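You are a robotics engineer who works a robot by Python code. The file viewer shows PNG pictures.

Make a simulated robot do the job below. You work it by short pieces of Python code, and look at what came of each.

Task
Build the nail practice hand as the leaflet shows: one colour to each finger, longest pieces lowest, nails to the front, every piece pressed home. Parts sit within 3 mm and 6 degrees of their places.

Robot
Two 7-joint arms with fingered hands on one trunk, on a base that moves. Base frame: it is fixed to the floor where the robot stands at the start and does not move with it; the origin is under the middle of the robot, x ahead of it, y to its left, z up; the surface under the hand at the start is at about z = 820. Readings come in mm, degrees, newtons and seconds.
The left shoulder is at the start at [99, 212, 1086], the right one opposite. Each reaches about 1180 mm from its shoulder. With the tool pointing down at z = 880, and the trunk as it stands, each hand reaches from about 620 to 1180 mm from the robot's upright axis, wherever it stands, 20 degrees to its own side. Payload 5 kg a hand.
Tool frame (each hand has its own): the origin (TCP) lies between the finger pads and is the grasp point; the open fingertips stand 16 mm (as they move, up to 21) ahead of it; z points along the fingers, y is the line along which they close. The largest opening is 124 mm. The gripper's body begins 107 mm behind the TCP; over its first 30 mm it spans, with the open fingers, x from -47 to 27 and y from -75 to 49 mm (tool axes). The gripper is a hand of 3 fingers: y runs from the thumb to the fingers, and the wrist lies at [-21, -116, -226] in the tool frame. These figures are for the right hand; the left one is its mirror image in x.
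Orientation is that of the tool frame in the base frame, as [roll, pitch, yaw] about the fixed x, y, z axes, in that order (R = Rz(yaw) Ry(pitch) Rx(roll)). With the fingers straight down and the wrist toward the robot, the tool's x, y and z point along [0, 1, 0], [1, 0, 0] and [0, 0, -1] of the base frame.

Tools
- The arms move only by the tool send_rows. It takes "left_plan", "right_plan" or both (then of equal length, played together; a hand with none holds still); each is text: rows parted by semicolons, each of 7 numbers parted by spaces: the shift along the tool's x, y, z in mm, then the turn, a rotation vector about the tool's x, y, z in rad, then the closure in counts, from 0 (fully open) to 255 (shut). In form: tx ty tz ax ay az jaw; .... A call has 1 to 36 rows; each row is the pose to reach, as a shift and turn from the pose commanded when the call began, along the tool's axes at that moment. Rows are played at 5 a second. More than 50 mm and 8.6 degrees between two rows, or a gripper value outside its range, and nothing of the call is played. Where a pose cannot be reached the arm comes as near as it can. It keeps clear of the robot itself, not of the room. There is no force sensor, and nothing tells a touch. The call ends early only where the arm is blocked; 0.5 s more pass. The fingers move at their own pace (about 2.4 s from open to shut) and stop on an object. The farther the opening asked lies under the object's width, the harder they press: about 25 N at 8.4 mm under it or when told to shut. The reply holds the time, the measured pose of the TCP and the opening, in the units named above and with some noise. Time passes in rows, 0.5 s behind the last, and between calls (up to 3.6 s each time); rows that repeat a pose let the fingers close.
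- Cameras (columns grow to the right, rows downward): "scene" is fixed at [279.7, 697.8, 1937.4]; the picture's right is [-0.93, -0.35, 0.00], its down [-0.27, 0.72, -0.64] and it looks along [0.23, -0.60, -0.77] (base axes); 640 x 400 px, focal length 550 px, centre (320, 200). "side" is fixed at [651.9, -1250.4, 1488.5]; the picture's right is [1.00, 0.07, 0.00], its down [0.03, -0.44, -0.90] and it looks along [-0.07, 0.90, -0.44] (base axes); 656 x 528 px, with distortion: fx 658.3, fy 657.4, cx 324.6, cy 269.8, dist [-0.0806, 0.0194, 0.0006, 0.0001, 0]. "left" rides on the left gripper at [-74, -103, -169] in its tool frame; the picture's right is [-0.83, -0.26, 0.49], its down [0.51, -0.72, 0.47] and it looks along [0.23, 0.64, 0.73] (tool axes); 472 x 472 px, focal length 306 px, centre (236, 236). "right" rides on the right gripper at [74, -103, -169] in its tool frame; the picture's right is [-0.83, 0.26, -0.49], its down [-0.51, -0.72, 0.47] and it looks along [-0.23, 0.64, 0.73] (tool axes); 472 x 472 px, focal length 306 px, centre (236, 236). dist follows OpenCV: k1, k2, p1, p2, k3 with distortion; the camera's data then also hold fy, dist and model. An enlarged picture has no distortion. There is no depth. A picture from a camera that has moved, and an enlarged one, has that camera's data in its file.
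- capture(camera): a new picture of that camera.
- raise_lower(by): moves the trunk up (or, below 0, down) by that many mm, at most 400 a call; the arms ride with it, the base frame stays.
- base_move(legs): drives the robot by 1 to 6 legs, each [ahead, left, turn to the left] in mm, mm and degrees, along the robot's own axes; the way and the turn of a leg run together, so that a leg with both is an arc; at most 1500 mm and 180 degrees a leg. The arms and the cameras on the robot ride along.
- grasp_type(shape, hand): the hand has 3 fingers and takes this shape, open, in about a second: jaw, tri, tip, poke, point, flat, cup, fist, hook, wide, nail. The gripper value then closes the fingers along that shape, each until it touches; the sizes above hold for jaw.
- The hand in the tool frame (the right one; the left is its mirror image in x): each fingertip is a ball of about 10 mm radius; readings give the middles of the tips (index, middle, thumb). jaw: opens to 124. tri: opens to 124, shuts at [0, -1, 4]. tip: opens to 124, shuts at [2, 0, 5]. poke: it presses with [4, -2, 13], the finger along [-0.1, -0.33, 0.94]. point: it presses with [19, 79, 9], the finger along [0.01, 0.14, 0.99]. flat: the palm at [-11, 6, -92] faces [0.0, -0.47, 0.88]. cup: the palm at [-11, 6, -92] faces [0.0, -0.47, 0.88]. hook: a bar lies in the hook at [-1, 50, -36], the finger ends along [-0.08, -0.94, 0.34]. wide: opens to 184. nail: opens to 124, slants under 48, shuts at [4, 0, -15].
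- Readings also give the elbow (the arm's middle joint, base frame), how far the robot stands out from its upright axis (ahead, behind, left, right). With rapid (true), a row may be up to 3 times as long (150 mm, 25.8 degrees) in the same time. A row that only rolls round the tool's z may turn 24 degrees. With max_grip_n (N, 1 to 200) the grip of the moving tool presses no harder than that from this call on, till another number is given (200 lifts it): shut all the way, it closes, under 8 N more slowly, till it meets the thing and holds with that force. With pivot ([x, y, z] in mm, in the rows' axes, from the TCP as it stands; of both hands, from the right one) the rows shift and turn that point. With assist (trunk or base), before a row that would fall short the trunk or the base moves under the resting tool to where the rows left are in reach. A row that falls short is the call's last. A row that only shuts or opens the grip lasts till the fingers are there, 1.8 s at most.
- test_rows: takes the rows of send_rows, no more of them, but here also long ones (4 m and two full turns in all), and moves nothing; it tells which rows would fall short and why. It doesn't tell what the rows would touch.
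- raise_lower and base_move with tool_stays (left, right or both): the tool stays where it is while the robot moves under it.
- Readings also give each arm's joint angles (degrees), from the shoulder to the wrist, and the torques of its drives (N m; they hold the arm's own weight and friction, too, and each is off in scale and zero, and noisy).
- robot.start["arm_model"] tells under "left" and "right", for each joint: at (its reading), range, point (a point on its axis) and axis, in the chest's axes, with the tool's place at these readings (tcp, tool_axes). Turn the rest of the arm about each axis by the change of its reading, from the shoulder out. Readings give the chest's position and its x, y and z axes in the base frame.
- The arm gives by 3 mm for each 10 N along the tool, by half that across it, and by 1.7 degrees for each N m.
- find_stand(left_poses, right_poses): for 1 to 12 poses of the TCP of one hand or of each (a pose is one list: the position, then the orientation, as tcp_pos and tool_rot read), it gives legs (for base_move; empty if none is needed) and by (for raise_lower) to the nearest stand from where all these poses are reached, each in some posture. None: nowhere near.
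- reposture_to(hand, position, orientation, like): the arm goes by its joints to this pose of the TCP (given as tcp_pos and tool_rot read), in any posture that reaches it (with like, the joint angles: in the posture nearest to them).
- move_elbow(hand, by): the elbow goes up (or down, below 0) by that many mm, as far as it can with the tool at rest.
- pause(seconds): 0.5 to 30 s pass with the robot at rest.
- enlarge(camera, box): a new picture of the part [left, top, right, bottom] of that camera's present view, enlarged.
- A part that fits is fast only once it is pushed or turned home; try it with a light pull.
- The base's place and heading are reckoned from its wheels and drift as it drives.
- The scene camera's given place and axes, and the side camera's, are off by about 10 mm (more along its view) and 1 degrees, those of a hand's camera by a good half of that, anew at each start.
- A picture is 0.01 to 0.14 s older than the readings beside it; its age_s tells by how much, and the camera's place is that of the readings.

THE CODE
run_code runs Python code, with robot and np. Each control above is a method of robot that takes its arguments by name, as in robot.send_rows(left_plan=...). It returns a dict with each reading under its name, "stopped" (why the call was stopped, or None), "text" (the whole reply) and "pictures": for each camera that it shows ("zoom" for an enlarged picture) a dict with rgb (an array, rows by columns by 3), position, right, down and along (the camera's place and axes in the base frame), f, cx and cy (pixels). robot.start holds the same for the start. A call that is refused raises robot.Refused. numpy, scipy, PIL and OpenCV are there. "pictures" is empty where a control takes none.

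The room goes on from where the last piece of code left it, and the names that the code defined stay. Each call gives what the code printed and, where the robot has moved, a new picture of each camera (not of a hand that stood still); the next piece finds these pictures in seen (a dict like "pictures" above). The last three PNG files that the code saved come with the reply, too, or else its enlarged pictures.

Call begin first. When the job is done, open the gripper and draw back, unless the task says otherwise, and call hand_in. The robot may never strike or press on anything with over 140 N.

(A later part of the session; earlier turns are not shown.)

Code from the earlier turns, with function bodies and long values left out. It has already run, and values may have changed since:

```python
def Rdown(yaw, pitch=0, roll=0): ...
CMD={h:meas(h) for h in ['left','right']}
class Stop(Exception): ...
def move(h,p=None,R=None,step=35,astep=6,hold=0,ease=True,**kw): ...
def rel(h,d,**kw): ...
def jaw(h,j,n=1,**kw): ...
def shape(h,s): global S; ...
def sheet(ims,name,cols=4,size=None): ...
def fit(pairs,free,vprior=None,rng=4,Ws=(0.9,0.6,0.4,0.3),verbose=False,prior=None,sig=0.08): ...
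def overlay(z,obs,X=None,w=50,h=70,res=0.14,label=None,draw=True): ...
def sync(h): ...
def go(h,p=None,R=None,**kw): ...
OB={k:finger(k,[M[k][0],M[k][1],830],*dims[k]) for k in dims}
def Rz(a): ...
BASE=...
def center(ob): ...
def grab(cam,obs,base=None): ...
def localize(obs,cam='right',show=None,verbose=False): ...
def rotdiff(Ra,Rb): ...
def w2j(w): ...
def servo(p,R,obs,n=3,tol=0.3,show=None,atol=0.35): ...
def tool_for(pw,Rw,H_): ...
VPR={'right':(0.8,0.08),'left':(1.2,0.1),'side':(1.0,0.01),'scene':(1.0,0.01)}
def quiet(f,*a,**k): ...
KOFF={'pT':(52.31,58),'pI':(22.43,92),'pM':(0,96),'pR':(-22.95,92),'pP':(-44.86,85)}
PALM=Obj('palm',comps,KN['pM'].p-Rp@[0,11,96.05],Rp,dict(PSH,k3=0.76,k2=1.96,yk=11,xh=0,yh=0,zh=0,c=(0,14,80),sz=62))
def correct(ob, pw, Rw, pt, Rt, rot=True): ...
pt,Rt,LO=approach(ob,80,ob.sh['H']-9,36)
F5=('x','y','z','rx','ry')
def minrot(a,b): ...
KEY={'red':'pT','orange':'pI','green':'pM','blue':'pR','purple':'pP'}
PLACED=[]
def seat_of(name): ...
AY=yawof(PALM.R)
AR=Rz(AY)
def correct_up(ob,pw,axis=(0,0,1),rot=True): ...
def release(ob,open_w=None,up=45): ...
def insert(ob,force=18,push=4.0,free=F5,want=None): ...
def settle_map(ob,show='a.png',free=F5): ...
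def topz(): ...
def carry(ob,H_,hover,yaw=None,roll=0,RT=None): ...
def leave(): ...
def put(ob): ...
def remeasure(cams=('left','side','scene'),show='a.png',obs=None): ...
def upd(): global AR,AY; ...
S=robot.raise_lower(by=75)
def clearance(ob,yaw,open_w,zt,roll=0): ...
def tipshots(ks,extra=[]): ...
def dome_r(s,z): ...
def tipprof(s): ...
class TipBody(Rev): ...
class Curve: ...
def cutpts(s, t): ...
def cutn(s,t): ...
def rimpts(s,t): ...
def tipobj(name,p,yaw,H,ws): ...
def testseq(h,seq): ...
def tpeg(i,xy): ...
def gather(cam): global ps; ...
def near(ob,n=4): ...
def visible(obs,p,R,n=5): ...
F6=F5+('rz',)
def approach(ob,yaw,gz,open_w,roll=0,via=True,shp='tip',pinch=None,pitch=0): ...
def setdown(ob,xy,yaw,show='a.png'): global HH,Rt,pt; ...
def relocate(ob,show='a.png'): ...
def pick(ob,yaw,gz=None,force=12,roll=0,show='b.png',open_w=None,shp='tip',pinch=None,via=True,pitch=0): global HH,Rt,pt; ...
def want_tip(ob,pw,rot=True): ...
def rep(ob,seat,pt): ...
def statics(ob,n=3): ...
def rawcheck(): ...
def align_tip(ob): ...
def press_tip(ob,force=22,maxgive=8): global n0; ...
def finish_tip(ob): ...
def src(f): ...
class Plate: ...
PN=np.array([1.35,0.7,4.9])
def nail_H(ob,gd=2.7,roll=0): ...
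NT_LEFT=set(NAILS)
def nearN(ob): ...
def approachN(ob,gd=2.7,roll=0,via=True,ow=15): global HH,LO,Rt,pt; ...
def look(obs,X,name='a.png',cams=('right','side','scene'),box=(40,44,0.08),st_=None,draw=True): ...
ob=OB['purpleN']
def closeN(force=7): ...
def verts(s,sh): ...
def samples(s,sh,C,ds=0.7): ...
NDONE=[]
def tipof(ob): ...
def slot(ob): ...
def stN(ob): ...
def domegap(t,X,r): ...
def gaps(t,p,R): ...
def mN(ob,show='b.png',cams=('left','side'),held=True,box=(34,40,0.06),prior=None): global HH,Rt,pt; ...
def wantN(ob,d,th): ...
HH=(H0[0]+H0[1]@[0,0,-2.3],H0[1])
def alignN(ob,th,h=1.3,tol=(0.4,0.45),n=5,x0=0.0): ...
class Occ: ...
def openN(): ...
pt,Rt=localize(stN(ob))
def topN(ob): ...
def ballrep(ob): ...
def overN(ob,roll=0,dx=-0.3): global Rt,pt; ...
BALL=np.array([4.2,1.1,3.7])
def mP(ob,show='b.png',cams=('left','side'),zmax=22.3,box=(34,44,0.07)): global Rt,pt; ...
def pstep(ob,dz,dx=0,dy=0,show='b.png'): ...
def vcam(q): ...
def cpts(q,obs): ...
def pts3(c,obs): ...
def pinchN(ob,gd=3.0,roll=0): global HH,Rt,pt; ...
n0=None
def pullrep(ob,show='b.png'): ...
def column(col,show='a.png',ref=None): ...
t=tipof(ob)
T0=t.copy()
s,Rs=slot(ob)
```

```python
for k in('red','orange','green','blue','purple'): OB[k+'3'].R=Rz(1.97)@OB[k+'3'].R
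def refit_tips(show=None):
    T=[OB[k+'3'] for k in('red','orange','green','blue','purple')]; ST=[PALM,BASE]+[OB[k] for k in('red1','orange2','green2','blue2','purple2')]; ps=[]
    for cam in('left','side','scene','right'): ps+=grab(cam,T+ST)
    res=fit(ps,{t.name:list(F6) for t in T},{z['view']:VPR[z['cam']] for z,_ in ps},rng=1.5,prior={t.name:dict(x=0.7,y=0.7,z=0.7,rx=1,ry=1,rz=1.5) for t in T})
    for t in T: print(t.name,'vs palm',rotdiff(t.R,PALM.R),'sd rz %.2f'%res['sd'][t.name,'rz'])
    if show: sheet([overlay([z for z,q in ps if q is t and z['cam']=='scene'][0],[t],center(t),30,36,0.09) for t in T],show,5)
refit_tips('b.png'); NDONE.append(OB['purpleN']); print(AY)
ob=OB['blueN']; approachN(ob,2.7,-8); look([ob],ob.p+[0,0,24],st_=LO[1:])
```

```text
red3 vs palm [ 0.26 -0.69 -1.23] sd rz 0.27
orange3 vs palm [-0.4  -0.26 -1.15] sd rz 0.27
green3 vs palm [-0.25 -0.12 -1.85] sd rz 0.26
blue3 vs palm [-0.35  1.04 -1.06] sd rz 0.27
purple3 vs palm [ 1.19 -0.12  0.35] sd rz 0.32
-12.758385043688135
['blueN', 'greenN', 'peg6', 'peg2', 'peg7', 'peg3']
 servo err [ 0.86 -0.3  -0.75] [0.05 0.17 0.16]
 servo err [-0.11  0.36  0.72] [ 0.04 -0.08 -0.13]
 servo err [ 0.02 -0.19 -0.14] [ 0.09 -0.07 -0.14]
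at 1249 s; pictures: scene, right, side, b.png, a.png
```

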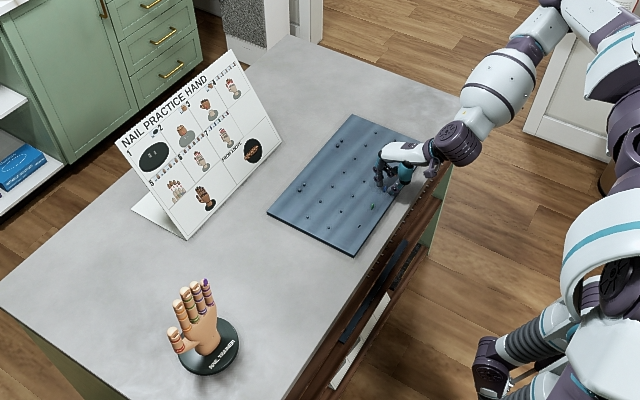

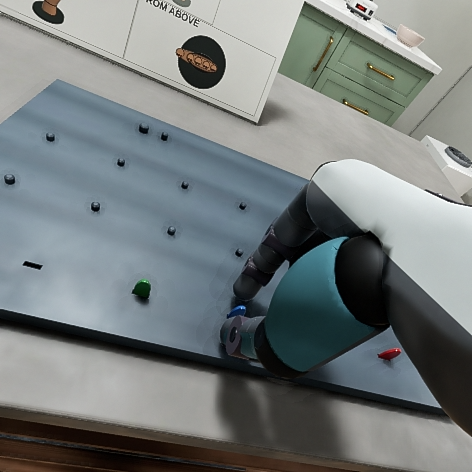

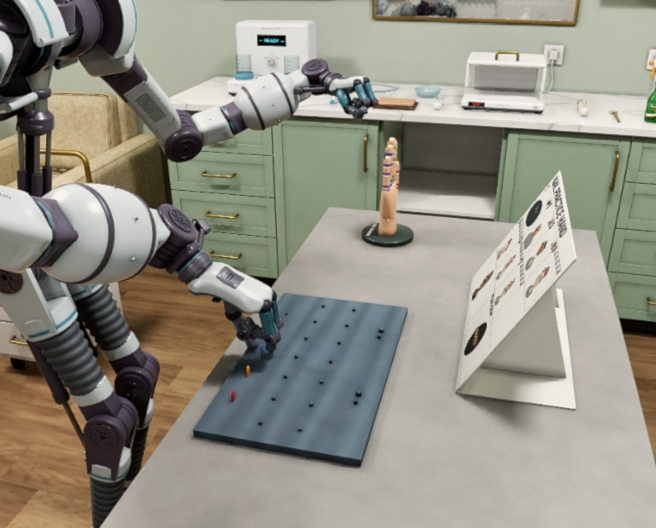

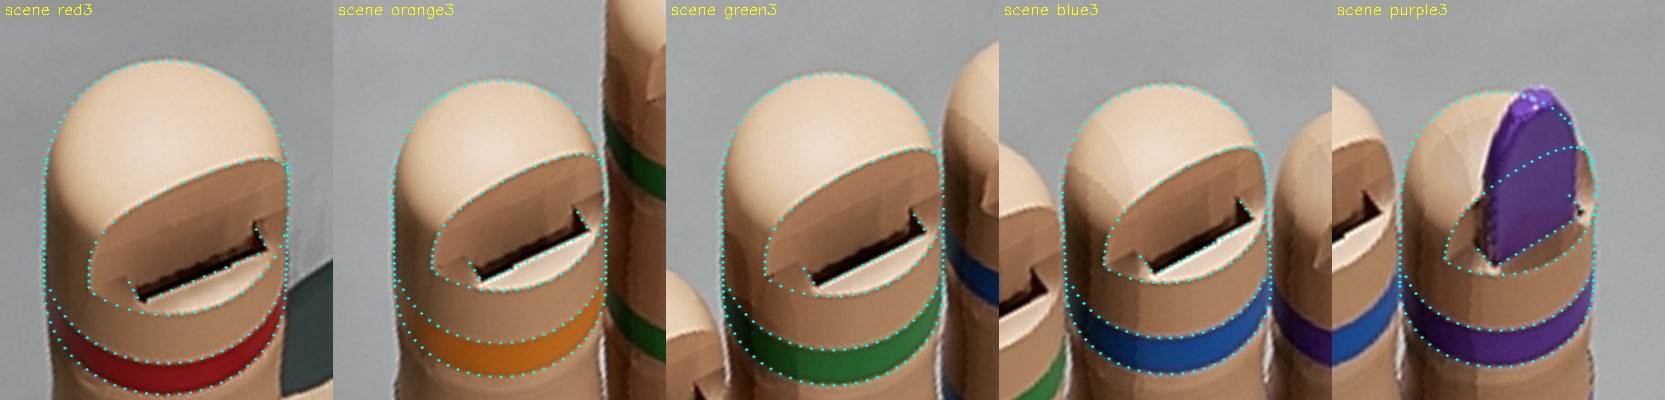

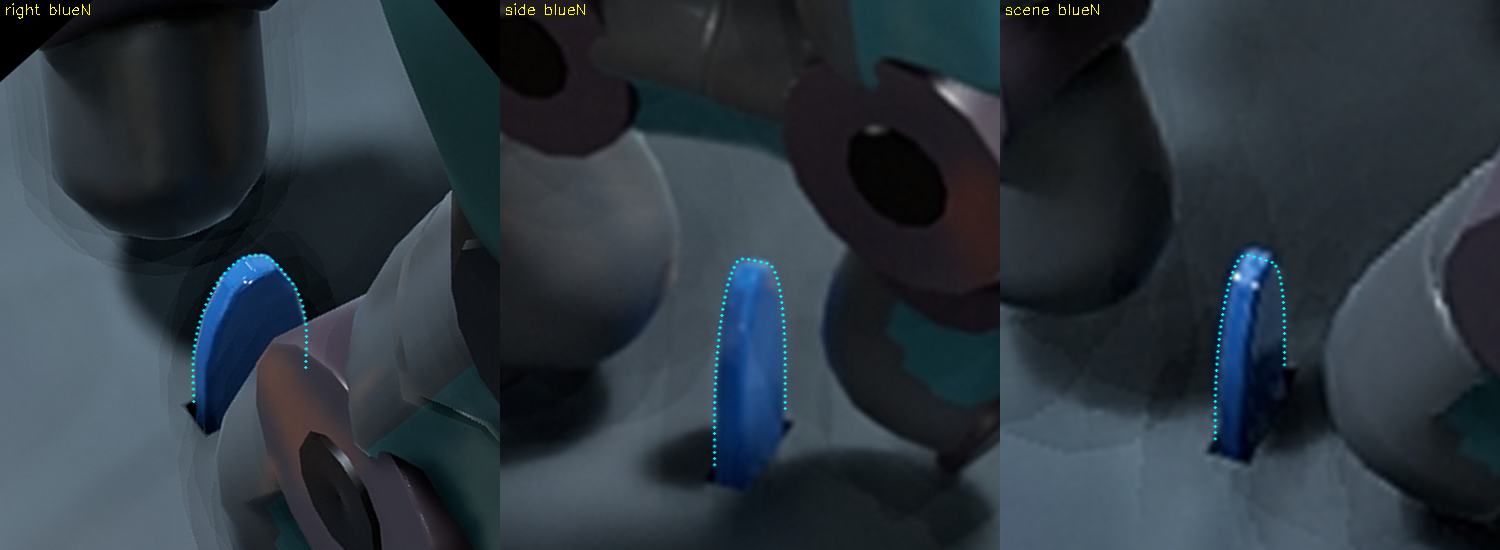

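```python
def liftN(ob):
    global pt,Rt,HH
    HH=(Rt.T@(ob.p-pt),Rt.T@ob.R); closeN()
    f=np.array(S['right_fingertips']); dist=np.linalg.norm(f[0]-f[2]); print('tip distance %.1f'%dist)
    rel('right',[0,0,12],step=2,ease=False,hold=2); NT_LEFT.discard(ob.name)
    pt,Rt=localize(LO[1:]); ob.p=pt+Rt@HH[0]; ob.R=Rt@HH[1]; ob.sh['zmin']=-9; ob.sh['zmax']=13.5
    look([ob],ob.p+[0,0,12],'a.png',cams=('side','scene'),st_=LO[1:],box=(36,40,0.1))
def carryN(ob,th):
    global pt,Rt,HH
    p,R=CMD['right']; go('right',[p[0]+10,p[1],930],step=12); go('right',[640,-80,1060],step=22)
    pT_,RT_=tool_for(*wantN(ob,[-3,0,26],th),HH); zt=max(pT_[2],topz()+13+25+12)
    go('right',[pT_[0]-10,140,zt],RT_,step=22); go('right',[pT_[0],pT_[1],zt],RT_,step=18); go('right',pT_,RT_,step=10,hold=3)
    d=mN(ob,show=None)
    if np.abs(d[:2]).max()>7: raise Stop('far off')
    pc,Rc_=correct(ob,*wantN(ob,[-2.2,0,17],th),pt,Rt); move('right',pc,Rc_,step=5,astep=2,hold=3); d=mN(ob,show=None)
    pc,Rc_=correct(ob,*wantN(ob,[-1.5,0,4],th),pt,Rt,rot=False); move('right',pc,Rc_,step=5,hold=3); return mN(ob)
print(topz())
liftN(ob); d=carryN(ob,3)
```

```text
1082.4461370459082
0.2 [[3.1, 8.1, 5.9], [-13.1, -4.0, -69.8], [0.2, -10.1, 3.0]]
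tip distance 18.7
  foot-slot [-5.34  0.73 25.25] tilt [-3.88  0.63] yaw 0.2 pinch [ 0.63 -0.74 22.38] gap 31.2 30.8 true-cmd [-1.81  0.57 -0.66] [('le', 31, 34), ('si', 14, 33)]
  foot-slot [-1.09  0.15 17.31] tilt [-3.86 -0.29] yaw 0.2 pinch [ 0.53 -0.52 22.62] gap 23.3 23.2 true-cmd [-1.12  0.65 -0.16] [('le', 31, 32), ('si', 21, 29)]
  foot-slot [-1.23  0.17  3.76] tilt [-4.29 -0.16] yaw 0.1 pinch [ 0.74 -0.6  22.3 ] gap 9.4 9.4 true-cmd [-0.77  0.72 -0.72] [('le', 28, 35), ('si', 24, 25)]
at 1270 s; pictures: scene, right, side, a.png, b.png
```

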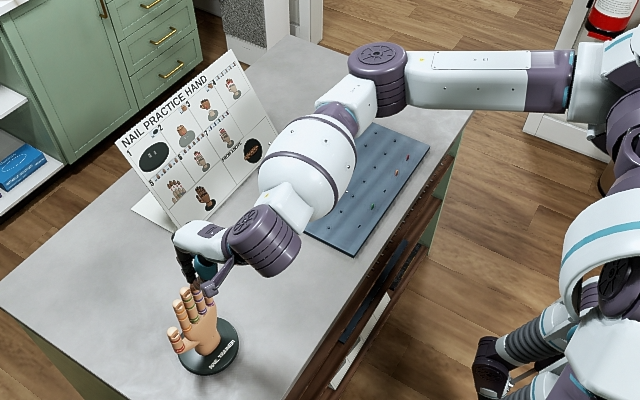

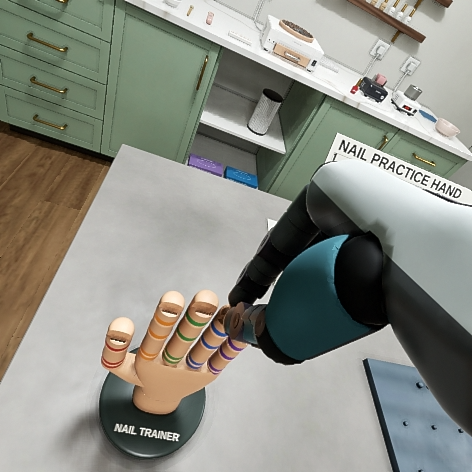

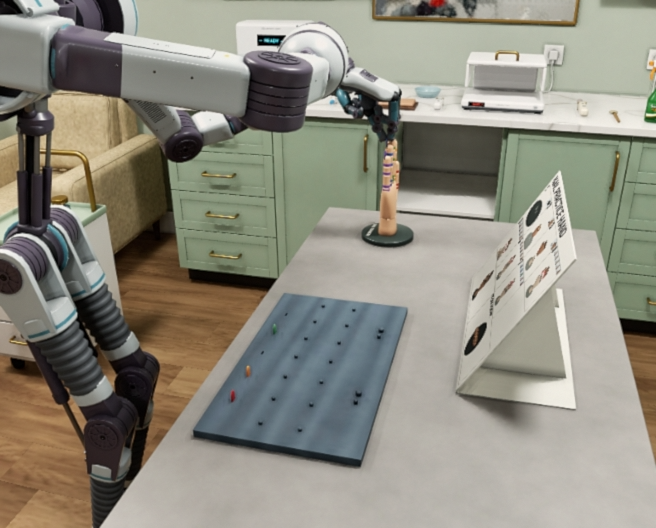

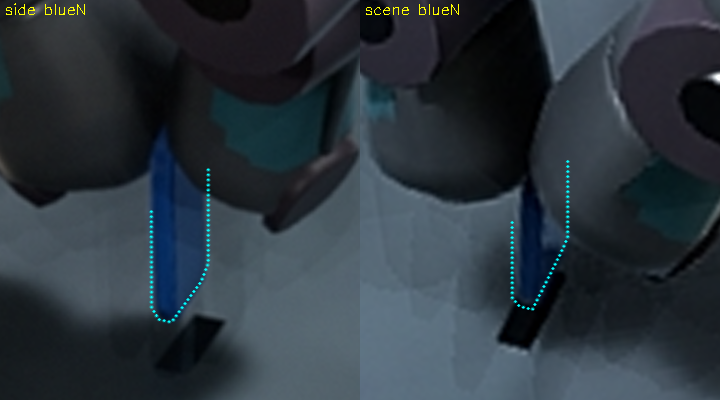

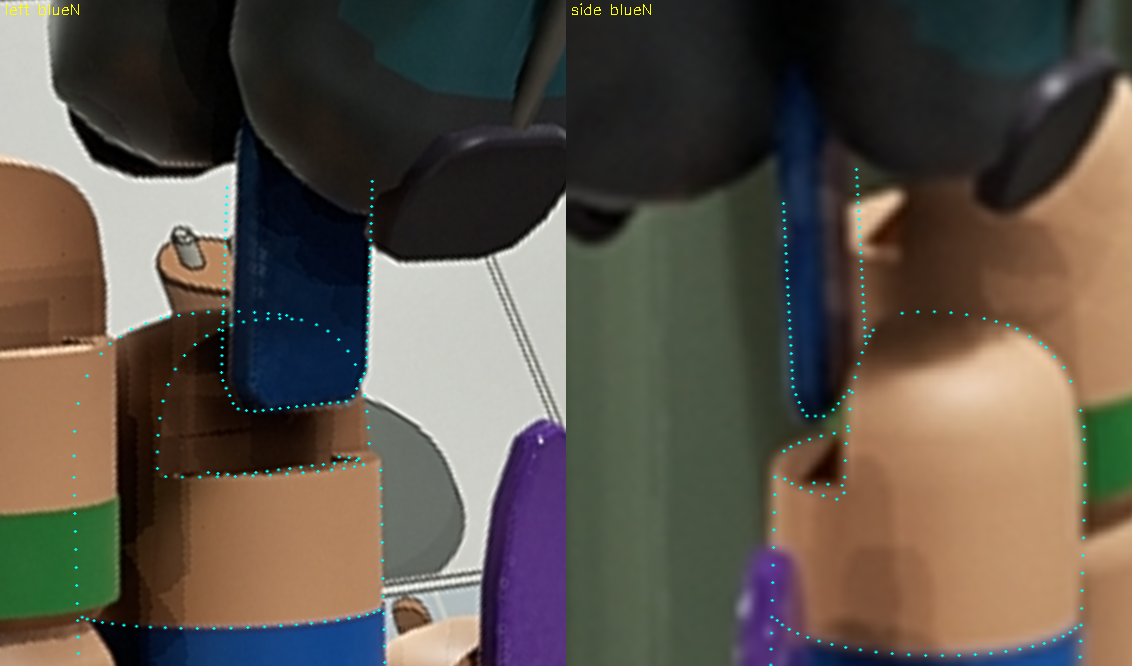

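```python
ob.comps[0].cls='any'
for i in range(2): d=mN(ob,prior=dict(x=1,y=1,z=1,rx=2,ry=2,rz=6),box=(24,28,0.04))
```

```text
foot-slot [-1.49  0.17  3.79] tilt [-4.4  -1.24] yaw 4.6 pinch [ 1.02 -0.25 22.27] gap 9.5 9.4 true-cmd [-0.78  0.73 -0.7 ] [('le', 57, 61), ('si', 44, 57)]
  foot-slot [-1.52  0.24  3.8 ] tilt [-4.23 -1.7 ] yaw 4.5 pinch [ 0.99 -0.13 22.27] gap 9.5 9.4 true-cmd [-0.78  0.73 -0.7 ] [('le', 55, 61), ('si', 45, 57)]
at 1270 s; pictures: b.png
```

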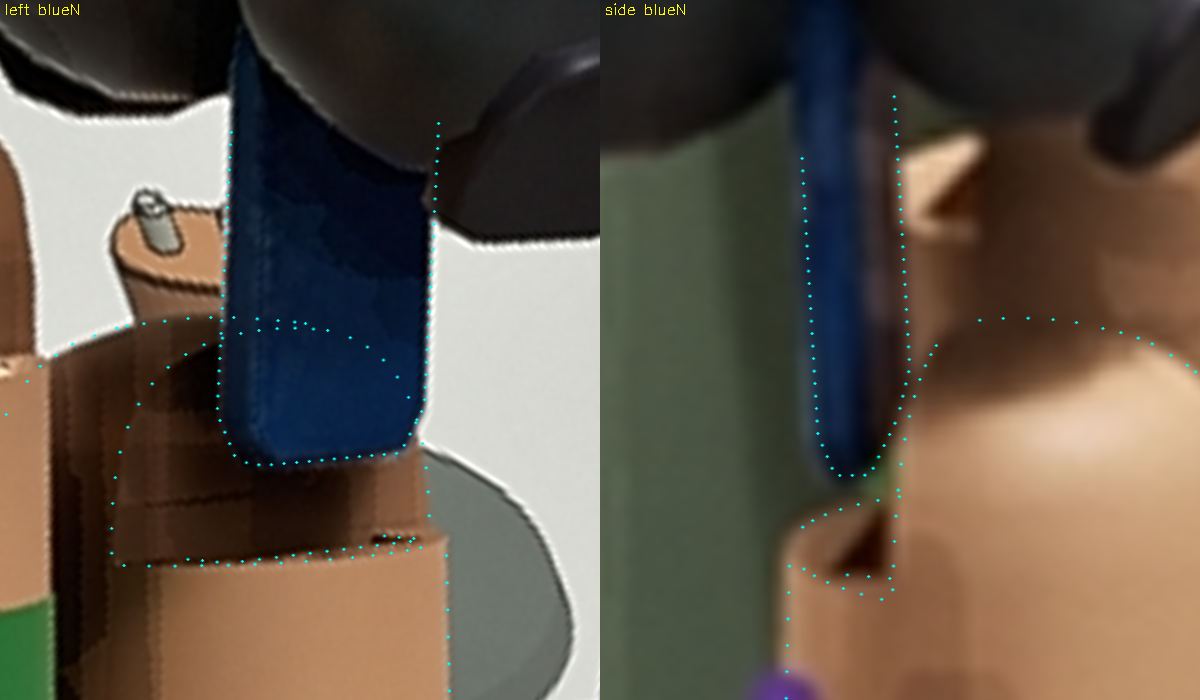

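```python
ob.R=Rz(-1.3)@ob.R; HH=(Rt.T@(ob.p-pt),Rt.T@ob.R)
pc,Rc_=correct(ob,*wantN(ob,[-0.3,0,2.5],3),pt,Rt); move('right',pc,Rc_,step=3,astep=1.5,hold=3); d=mN(ob)
if abs(d[0])>0.45 or abs(d[1])>0.45: d=alignN(ob,3)
def lowerN(ob,d,goal=-4.1,mingap=1.3):
    n0=(pt-CMD['right'][0])[2]; ax=ob.R@[0,0,1]
    rel('right',-ax*(d[2]+1.5),step=1.6,ease=False,hold=3); d=mN(ob,show='a.png')
    for i in range(3):
        g=min(gaps(tipof(ob),pt,Rt)); dz=min(d[2]-goal,g-mingap); give=(pt-CMD['right'][0])[2]-n0
        if dz<0.7 or give>1.2: break
        dz=np.clip(dz,1.15,1.6) if dz>2.4 or dz<1.6 else dz
        rel('right',[0,0,-dz],step=1.6,ease=False,hold=3); d=mN(ob,show='c.png')
    return d
d=lowerN(ob,d)
```

```text
foot-slot [-1.15  0.36  2.63] tilt [-2.33 -1.18] yaw 0.6 pinch [ 0.89  0.11 22.46] gap 8.3 8.2 true-cmd [-1.4   1.02 -0.37] [('le', 47, 50), ('si', 38, 50)]
  foot-slot [ 0.23 -0.43  2.26] tilt [-1.32 -0.45] yaw 1.1 pinch [ 0.45  0.18 21.84] gap 7.5 7.6 true-cmd [-1.23  0.91 -0.05] [('le', 53, 57), ('si', 21, 36)]
  foot-slot [ 0.18 -0.51 -1.07] tilt [-1.23 -0.12] yaw 1.5 pinch [ 0.36  0.18 21.84] gap 4.2 4.4 true-cmd [-1.4   0.97  0.38] [('le', 29, 35), ('si', 22, 22)]
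  foot-slot [ 0.17 -0.2  -2.83] tilt [-1.6  -0.24] yaw 1.7 pinch [ 0.44 -0.03 21.84] gap 2.4 2.8 true-cmd [-1.49  1.04  0.23] [('le', 13, 19), ('si', 18, 20)]
  foot-slot [ 0.13 -0.09 -4.01] tilt [-1.91  0.68] yaw 1.4 pinch [ 0.67 -0.52 21.83] gap 1.2 1.7 true-cmd [-1.45  0.99  0.19] [('le', 13, 14), ('si', 17, 19)]
at 1276 s; pictures: scene, right, side, b.png, a.png, c.png
```

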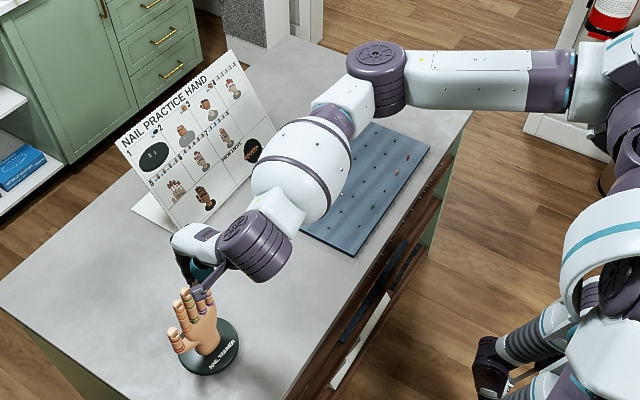

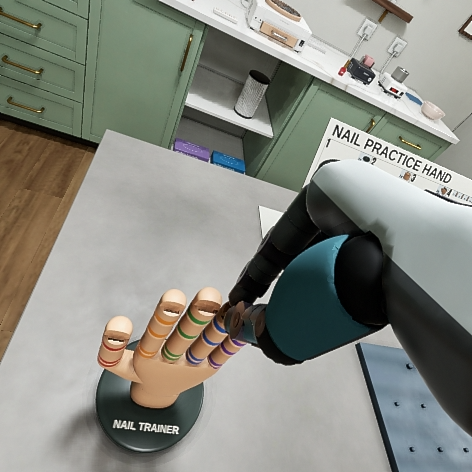

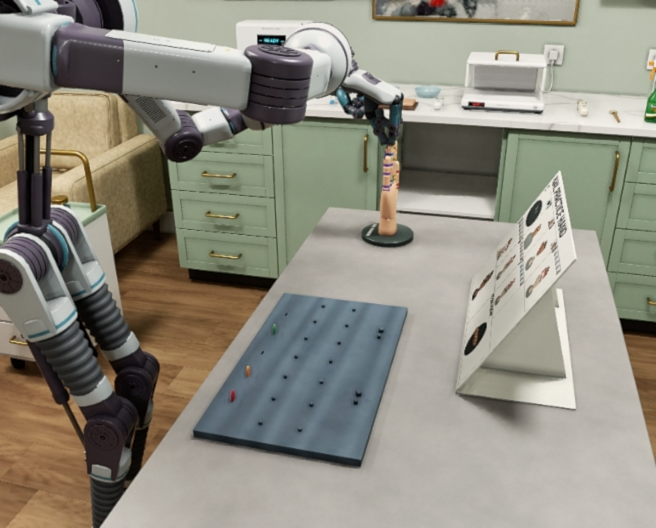

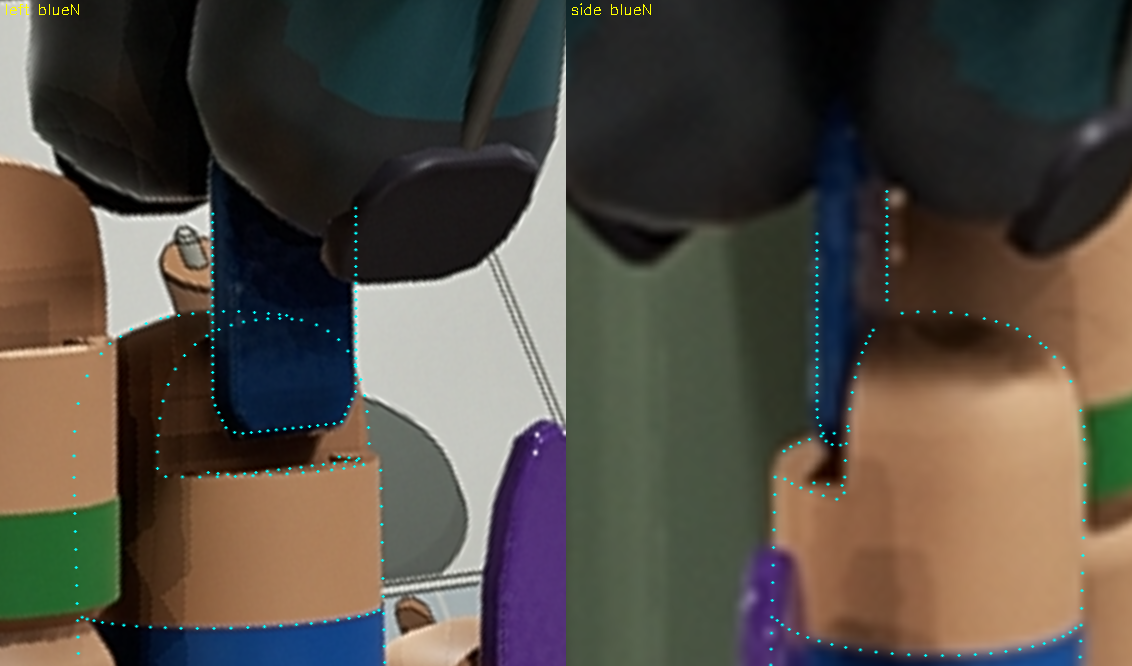

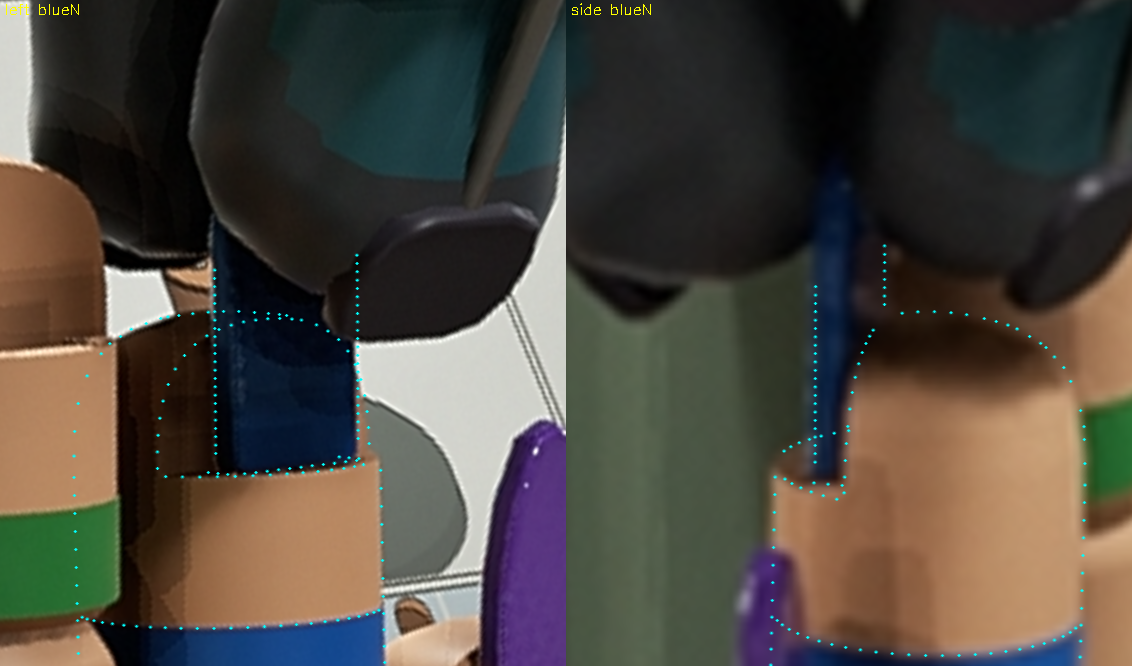

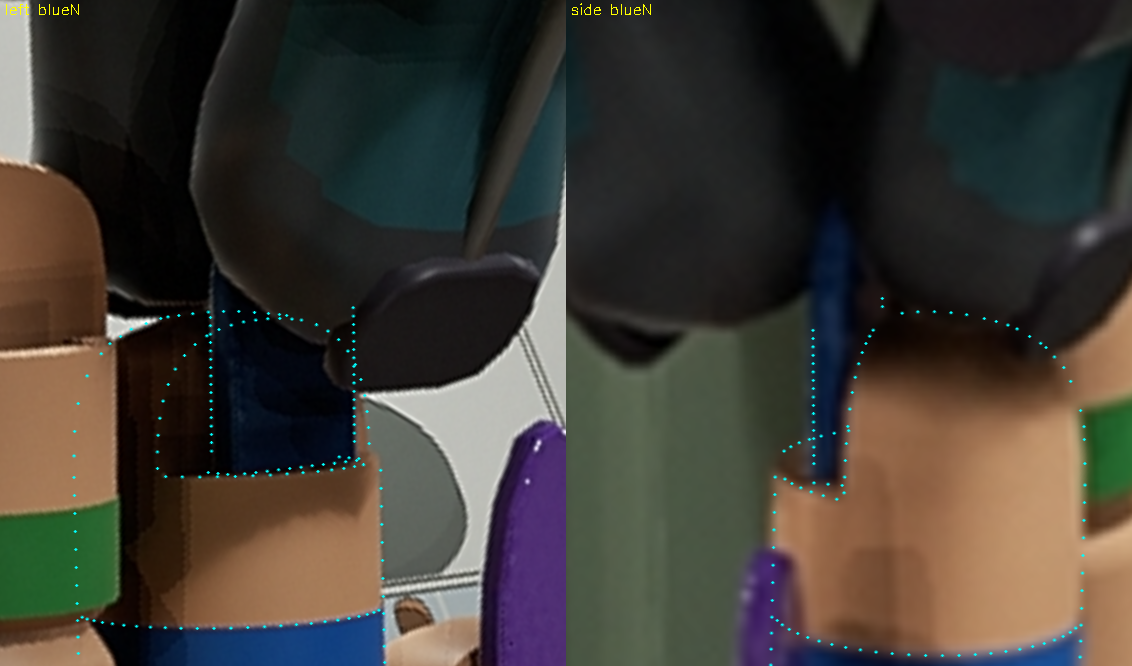

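```python
def letgoN(ob):
    global T0
    openN(); rel('right',[0,0,30],step=6,hold=3); sync('right'); ob.comps[0].cls=ob.name[:-1]
    T0=tipof(ob).copy(); d=mP(ob,zmax=None,show=None); return mP(ob,zmax=None,show='a.png')
def pokeready(ob,roll=0):
    global n0
    go('right',CMD['right'][0]+[0,0,50],Rdown(AY,0,roll),step=15)
    shape('right','poke'); jaw('right',0,3,max_grip_n=200)
    overN(ob,roll=roll,dx=-0.9); n0=(pt-CMD['right'][0])[2]; return mP(ob,zmax=None)
d=letgoN(ob)
if d[2]>-3: raise Stop('shallow')
d=pokeready(ob,5)
```

```text
foot-slot [-0.45 -0.25 -4.5 ] tilt in tip [-0.99  2.39] yaw 2.6 | tip tilt [ 1.48 -0.07] tip moved [-0.31  0.33 -0.04] ball depth 14.8 [('le', 78, 81), ('si', 32, 51)]
  foot-slot [-0.58 -0.1  -4.47] tilt in tip [-0.83  2.1 ] yaw 3.1 | tip tilt [ 1.5 -0.1] tip moved [-0.33  0.36 -0.06] ball depth 14.8 [('le', 73, 75), ('si', 31, 55)]
    ball over top [-0.26  0.17  4.98] true-cmd [-1.18  0.76 -0.29] tip [2.5, 11.0, 7.0]
    ball over top [-0.6  -0.02  1.48] true-cmd [-0.89  0.66 -0.32] tip [2.5, 11.0, 7.0]
  foot-slot [-0.61 -0.06 -4.4 ] tilt in tip [-0.61  2.04] yaw 3.2 | tip tilt [ 1.47 -0.31] tip moved [-0.38  0.48 -0.04] ball depth -3.0 [('le', 76, 80), ('si', 38, 52)]
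at 1292 s; pictures: scene, right, side, a.png, b.png
```

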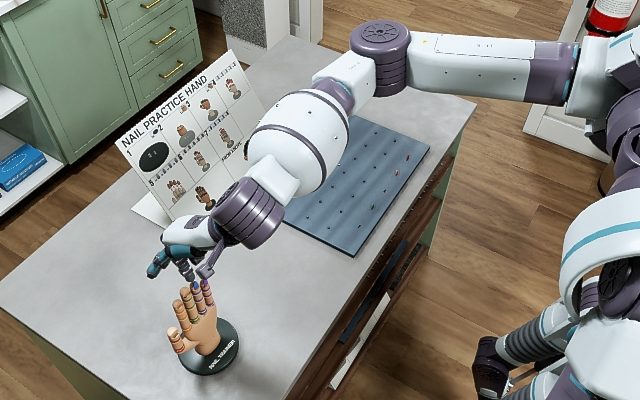

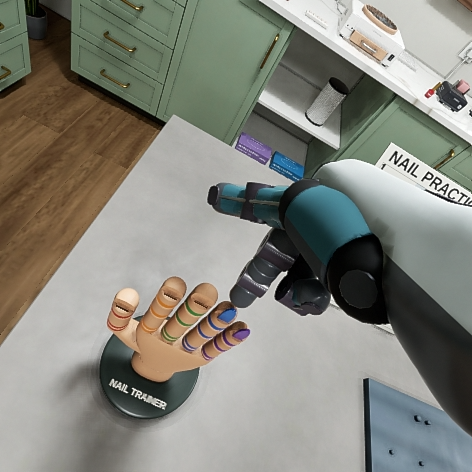

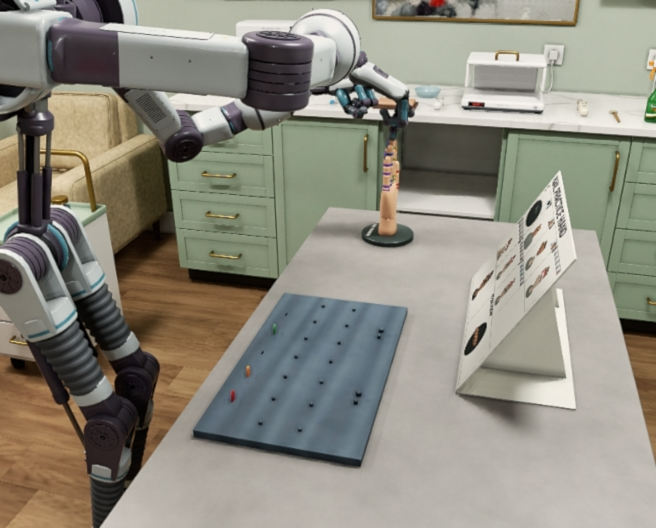

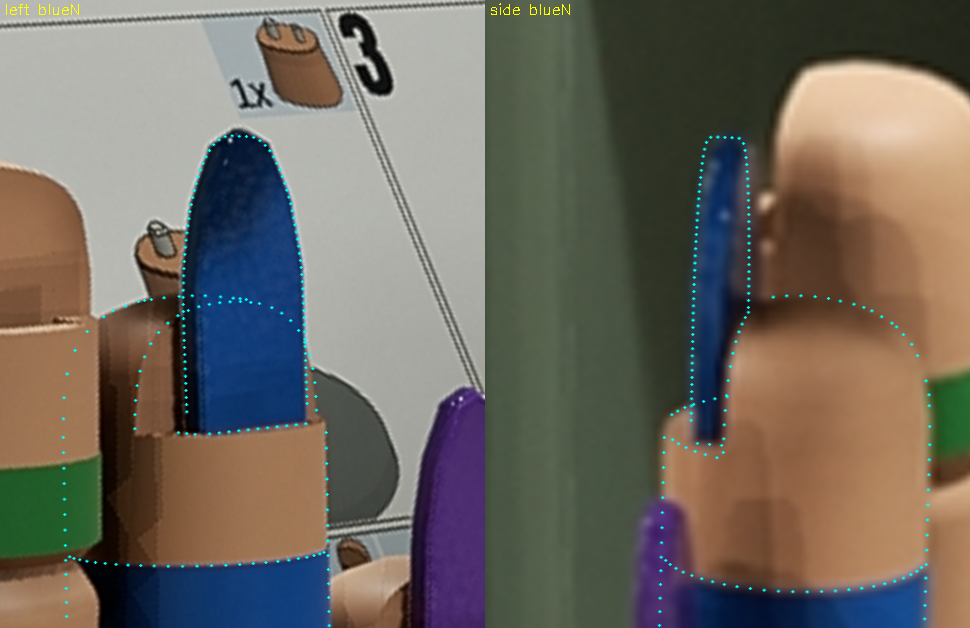

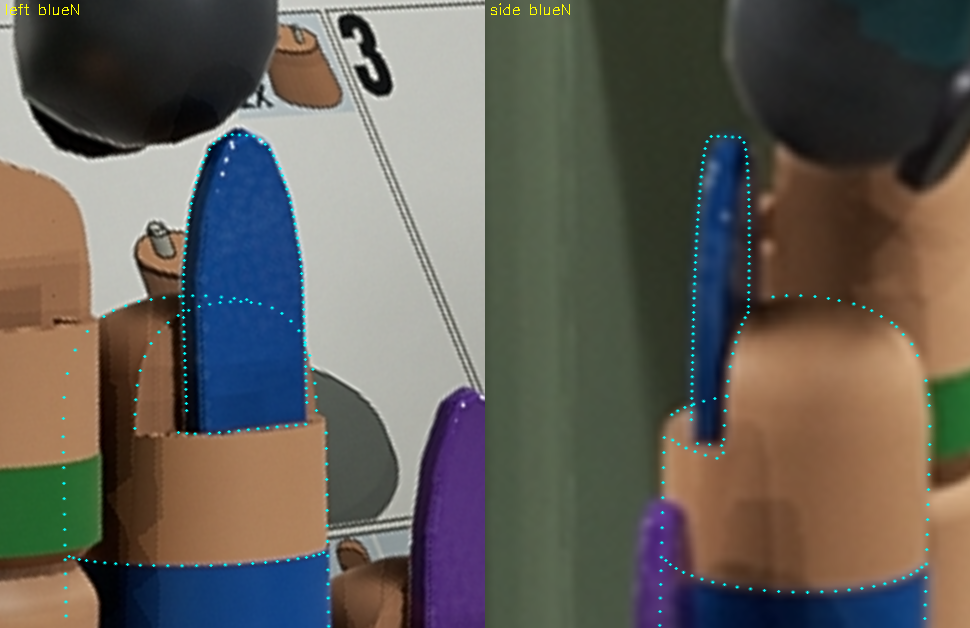

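```python
print(S['right_shape'],S['right_fingertips'],S['right_grip_width'])
rel('right',AR@[1.5,0,3]); rel('right',[0,0,70],step=12,hold=2); sync('right')
shape('right','tip'); jaw('right',0,8,max_grip_n=200); print(S['right_fingertips'])
shape('right','poke'); print(S['text'][:1500]); print(S['right_fingertips'])
jaw('right',0,3); print(S['right_fingertips'])
```

```text
poke [[2.5, 11.0, 7.0], [-13.2, -3.9, -56.5], [51.8, 45.1, -36.7]] 0.0
[[-0.3, 70.9, 3.2], [-13.2, -3.9, -56.5], [0.0, -72.8, 2.1]]
time_s: 1299.5
left_tcp_pos: [642.4, 527.9, 1057.8]
left_tool_rot: [136.9, 2.1, 47.1]
left_grip_width: 0.0
left_shape: fist
left_fingertips: [[-7.5, -6.0, -69.4], [14.4, -8.9, -70.0], [-26.7, 20.1, -23.4]]
left_joint angles: [19.2, 38.7, 25.6, 87.0, 103.4, -72.3, -61.7]
left_joint torques: [15.84, 30.78, 8.21, 13.28, 2.32, 0.64, 0.44]
left_elbow: [105.1, 521.2, 1011.2]
right_tcp_pos: [685.2, 259.7, 1162.7]
right_tool_rot: [-179.8, -5.0, 77.2]
right_grip_width: 0.1
right_shape: poke
right_fingertips: [[2.6, 9.0, 5.9], [-12.6, -3.7, -49.6], [15.3, -1.3, -43.7]]
right_joint angles: [97.9, 1.8, -84.5, 88.0, 49.9, -95.4, 96.7]
right_joint torques: [47.31, -1.53, 21.16, 0.24, -0.89, 0.57, 0.16]
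right_elbow: [495.9, -191.2, 1349.0]
trunk travel left (down, up): [-548.0, 15.0]
robot x, y, heading: [4.2, -0.1, -0.1]
stands out: [739.0, 260.0, 774.0, 284.0]
chest position: [-1.9, -0.3, 1369.5]
chest axes: [[0.9833, 0.0, -0.1822], [0.0, 1.0, 0.0], [0.1822, 0.0, 0.9833]]
[[2.6, 9.0, 5.9], [-12.6, -3.7, -49.6], [15.3, -1.3, -43.7]]
[[4.6, 1.0, 4.2], [-13.0, -4.7, -56.8], [9.6, -3.9, -50.3]]
at 1301 s; pictures: scene, right, side
```

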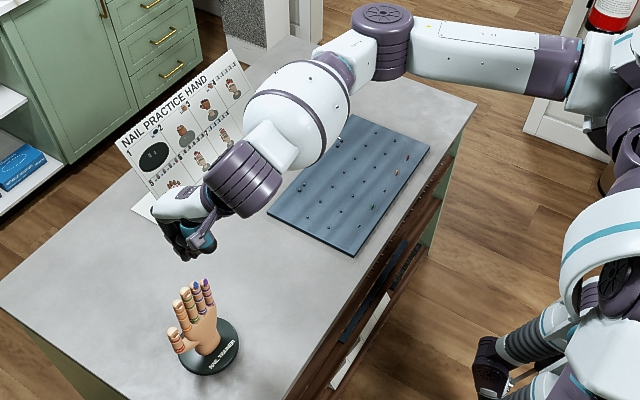

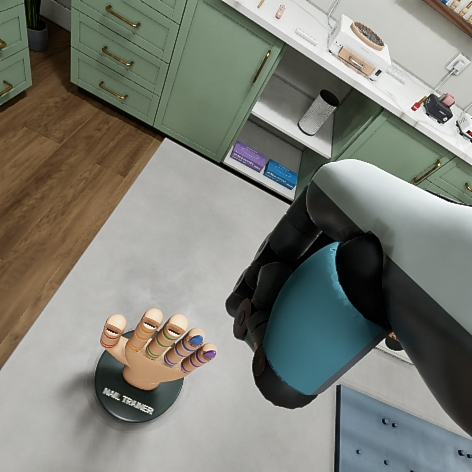

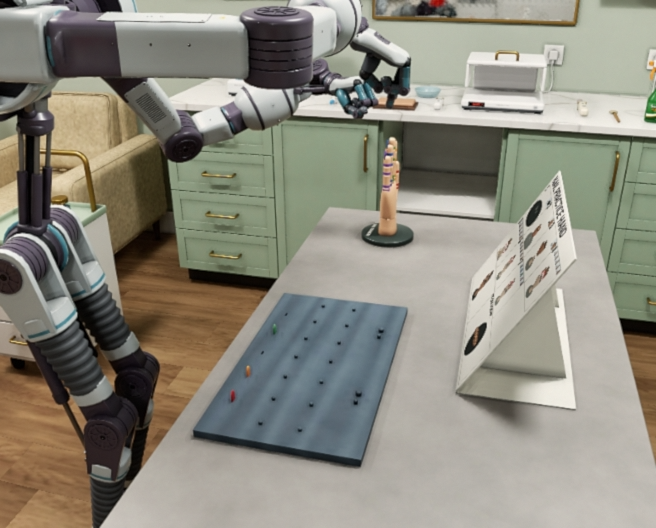

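```python
def pokeshape():
    if S['right_shape']!='tip': shape('right','tip')
    jaw('right',0,10,max_grip_n=200); shape('right','poke'); jaw('right',0,4)
    f=np.array(S['right_fingertips']); print(f)
    if np.linalg.norm(f[0]-BALL)>2.5 or f[2][0]>20: raise Stop('shape')
def pokeready(ob,roll=0):
    global n0
    go('right',[*CMD['right'][0][:2],max(CMD['right'][0][2]+40,1150)],Rdown(AY,0,roll),step=15); pokeshape()
    overN(ob,roll=roll,dx=-0.9); n0=(pt-CMD['right'][0])[2]; return mP(ob,zmax=None)
def pressN(ob,Fmax=13):
    b=ballrep(ob); d,b,F=pstep(ob,b[2]+0.9,0.2,show=None)
    for i in range(7):
        if F>=Fmax and d[2]<-3.7: break
        if F>20: raise Stop('does not go home')
        d,b,F=pstep(ob,1.35,0.45,-0.25,show='a.png')
    rel('right',AR@[-1.2,0.6,5],step=1.8,ease=False,hold=1); rel('right',[0,0,30],step=8,hold=3); sync('right')
    d=mP(ob,zmax=None,cams=('left','side','right'),show=None); return mP(ob,zmax=None,cams=('left','side','right'),show='c.png')
overN(ob,roll=5,dx=-0.9); n0=(pt-CMD['right'][0])[2]; d=mP(ob,zmax=None)
d=pressN(ob)
```

```text
ball over top [-1.33 -0.19  4.32] true-cmd [-1.54  0.32 -1.04] tip [4.6, 1.0, 4.2]
    ball over top [-0.95 -0.04  2.06] true-cmd [-1.59  0.29 -0.47] tip [4.6, 1.0, 4.2]
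  foot-slot [-0.72  0.05 -4.46] tilt in tip [-0.35  1.73] yaw 3.3 | tip tilt [ 1.44 -0.23] tip moved [-0.37  0.46 -0.02] ball depth -2.4 [('le', 76, 78), ('si', 38, 56)]
    ball over top [-0.93 -0.07  2.11] true-cmd [-1.58  0.29 -0.46] tip [4.6, 1.0, 4.2]
  foot-slot [-0.64  0.25 -4.27] tilt in tip [-1.34  1.81] yaw 3.5 | tip tilt [ 1.21 -0.32] tip moved [-0.51  0.41 -0.05] ball depth -5.1 [('le', 61, 61), ('si', 26, 41)]
    ball over top [-0.23 -0.12 -0.78] true-cmd [-1.8   0.41 -0.22] tip [4.6, 1.0, 4.2]
      1 N
  foot-slot [-0.58  0.31 -4.27] tilt in tip [-0.69  1.43] yaw 3.4 | tip tilt [ 0.66 -0.72] tip moved [-0.3   0.4  -0.11] ball depth -5.3 [('le', 53, 54), ('si', 24, 38)]
    ball over top [ 0.22  0.1  -0.98] true-cmd [-1.68  0.4   0.81] tip [4.5, 1.4, 4.1]
      4 N
  foot-slot [-0.88  0.54 -4.35] tilt in tip [0.71 0.42] yaw 3.2 | tip tilt [-0.11 -1.45] tip moved [-0.12  0.32 -0.18] ball depth -5.7 [('le', 55, 55), ('si', 31, 40)]
    ball over top [ 0.5   0.97 -1.36] true-cmd [-1.88  0.7   1.59] tip [4.3, 1.1, 4.0]
      7 N
  foot-slot [-0.84  0.61 -4.31] tilt in tip [0.84 0.09] yaw 3.2 | tip tilt [-0.04 -1.56] tip moved [-0.05  0.3  -0.19] ball depth -5.9 [('le', 57, 57), ('si', 29, 35)]
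    ball over top [ 0.81  1.1  -1.59] true-cmd [-1.76  0.87  2.75] tip [5.4, 0.5, 4.2]
      11 N
  foot-slot [-1.02  0.74 -4.32] tilt in tip [ 1.53 -1.31] yaw 3.2 | tip tilt [-0.31 -1.64] tip moved [ 0.13  0.05 -0.24] ball depth -6.5 [('le', 52, 52), ('si', 29, 36)]
    ball over top [ 0.67  1.77 -2.19] true-cmd [-2.22  1.13  3.41] tip [4.4, 0.1, 3.7]
      13 N
  foot-slot [-0.82  0.66 -4.3 ] tilt in tip [ 1.1  -1.25] yaw 3.2 | tip tilt [-0.56 -2.08] tip moved [ 0.04  0.12 -0.26] ball depth -6.8 [('le', 56, 57), ('si', 27, 37)]
    ball over top [ 1.32  2.37 -2.51] true-cmd [-2.16  1.65  4.45] tip [5.5, 1.3, 3.3]
      16 N
  foot-slot [-1.25  0.95 -4.11] tilt in tip [ 2.04 -1.33] yaw 3.1 | tip tilt [-0.16 -1.1 ] tip moved [ 0.07  0.15 -0.19] ball depth 23.5 [('le', 75, 79), ('si', 43, 47), ('ri', 21, 31)]
  foot-slot [-1.32  1.04 -4.08] tilt in tip [ 2.21 -1.58] yaw 3.3 | tip tilt [-0.14 -1.11] tip moved [ 0.06  0.16 -0.19] ball depth 23.5 [('le', 77, 80), ('si', 43, 47), ('ri', 23, 34)]
at 1314 s; pictures: scene, right, side, b.png, a.png, c.png
```

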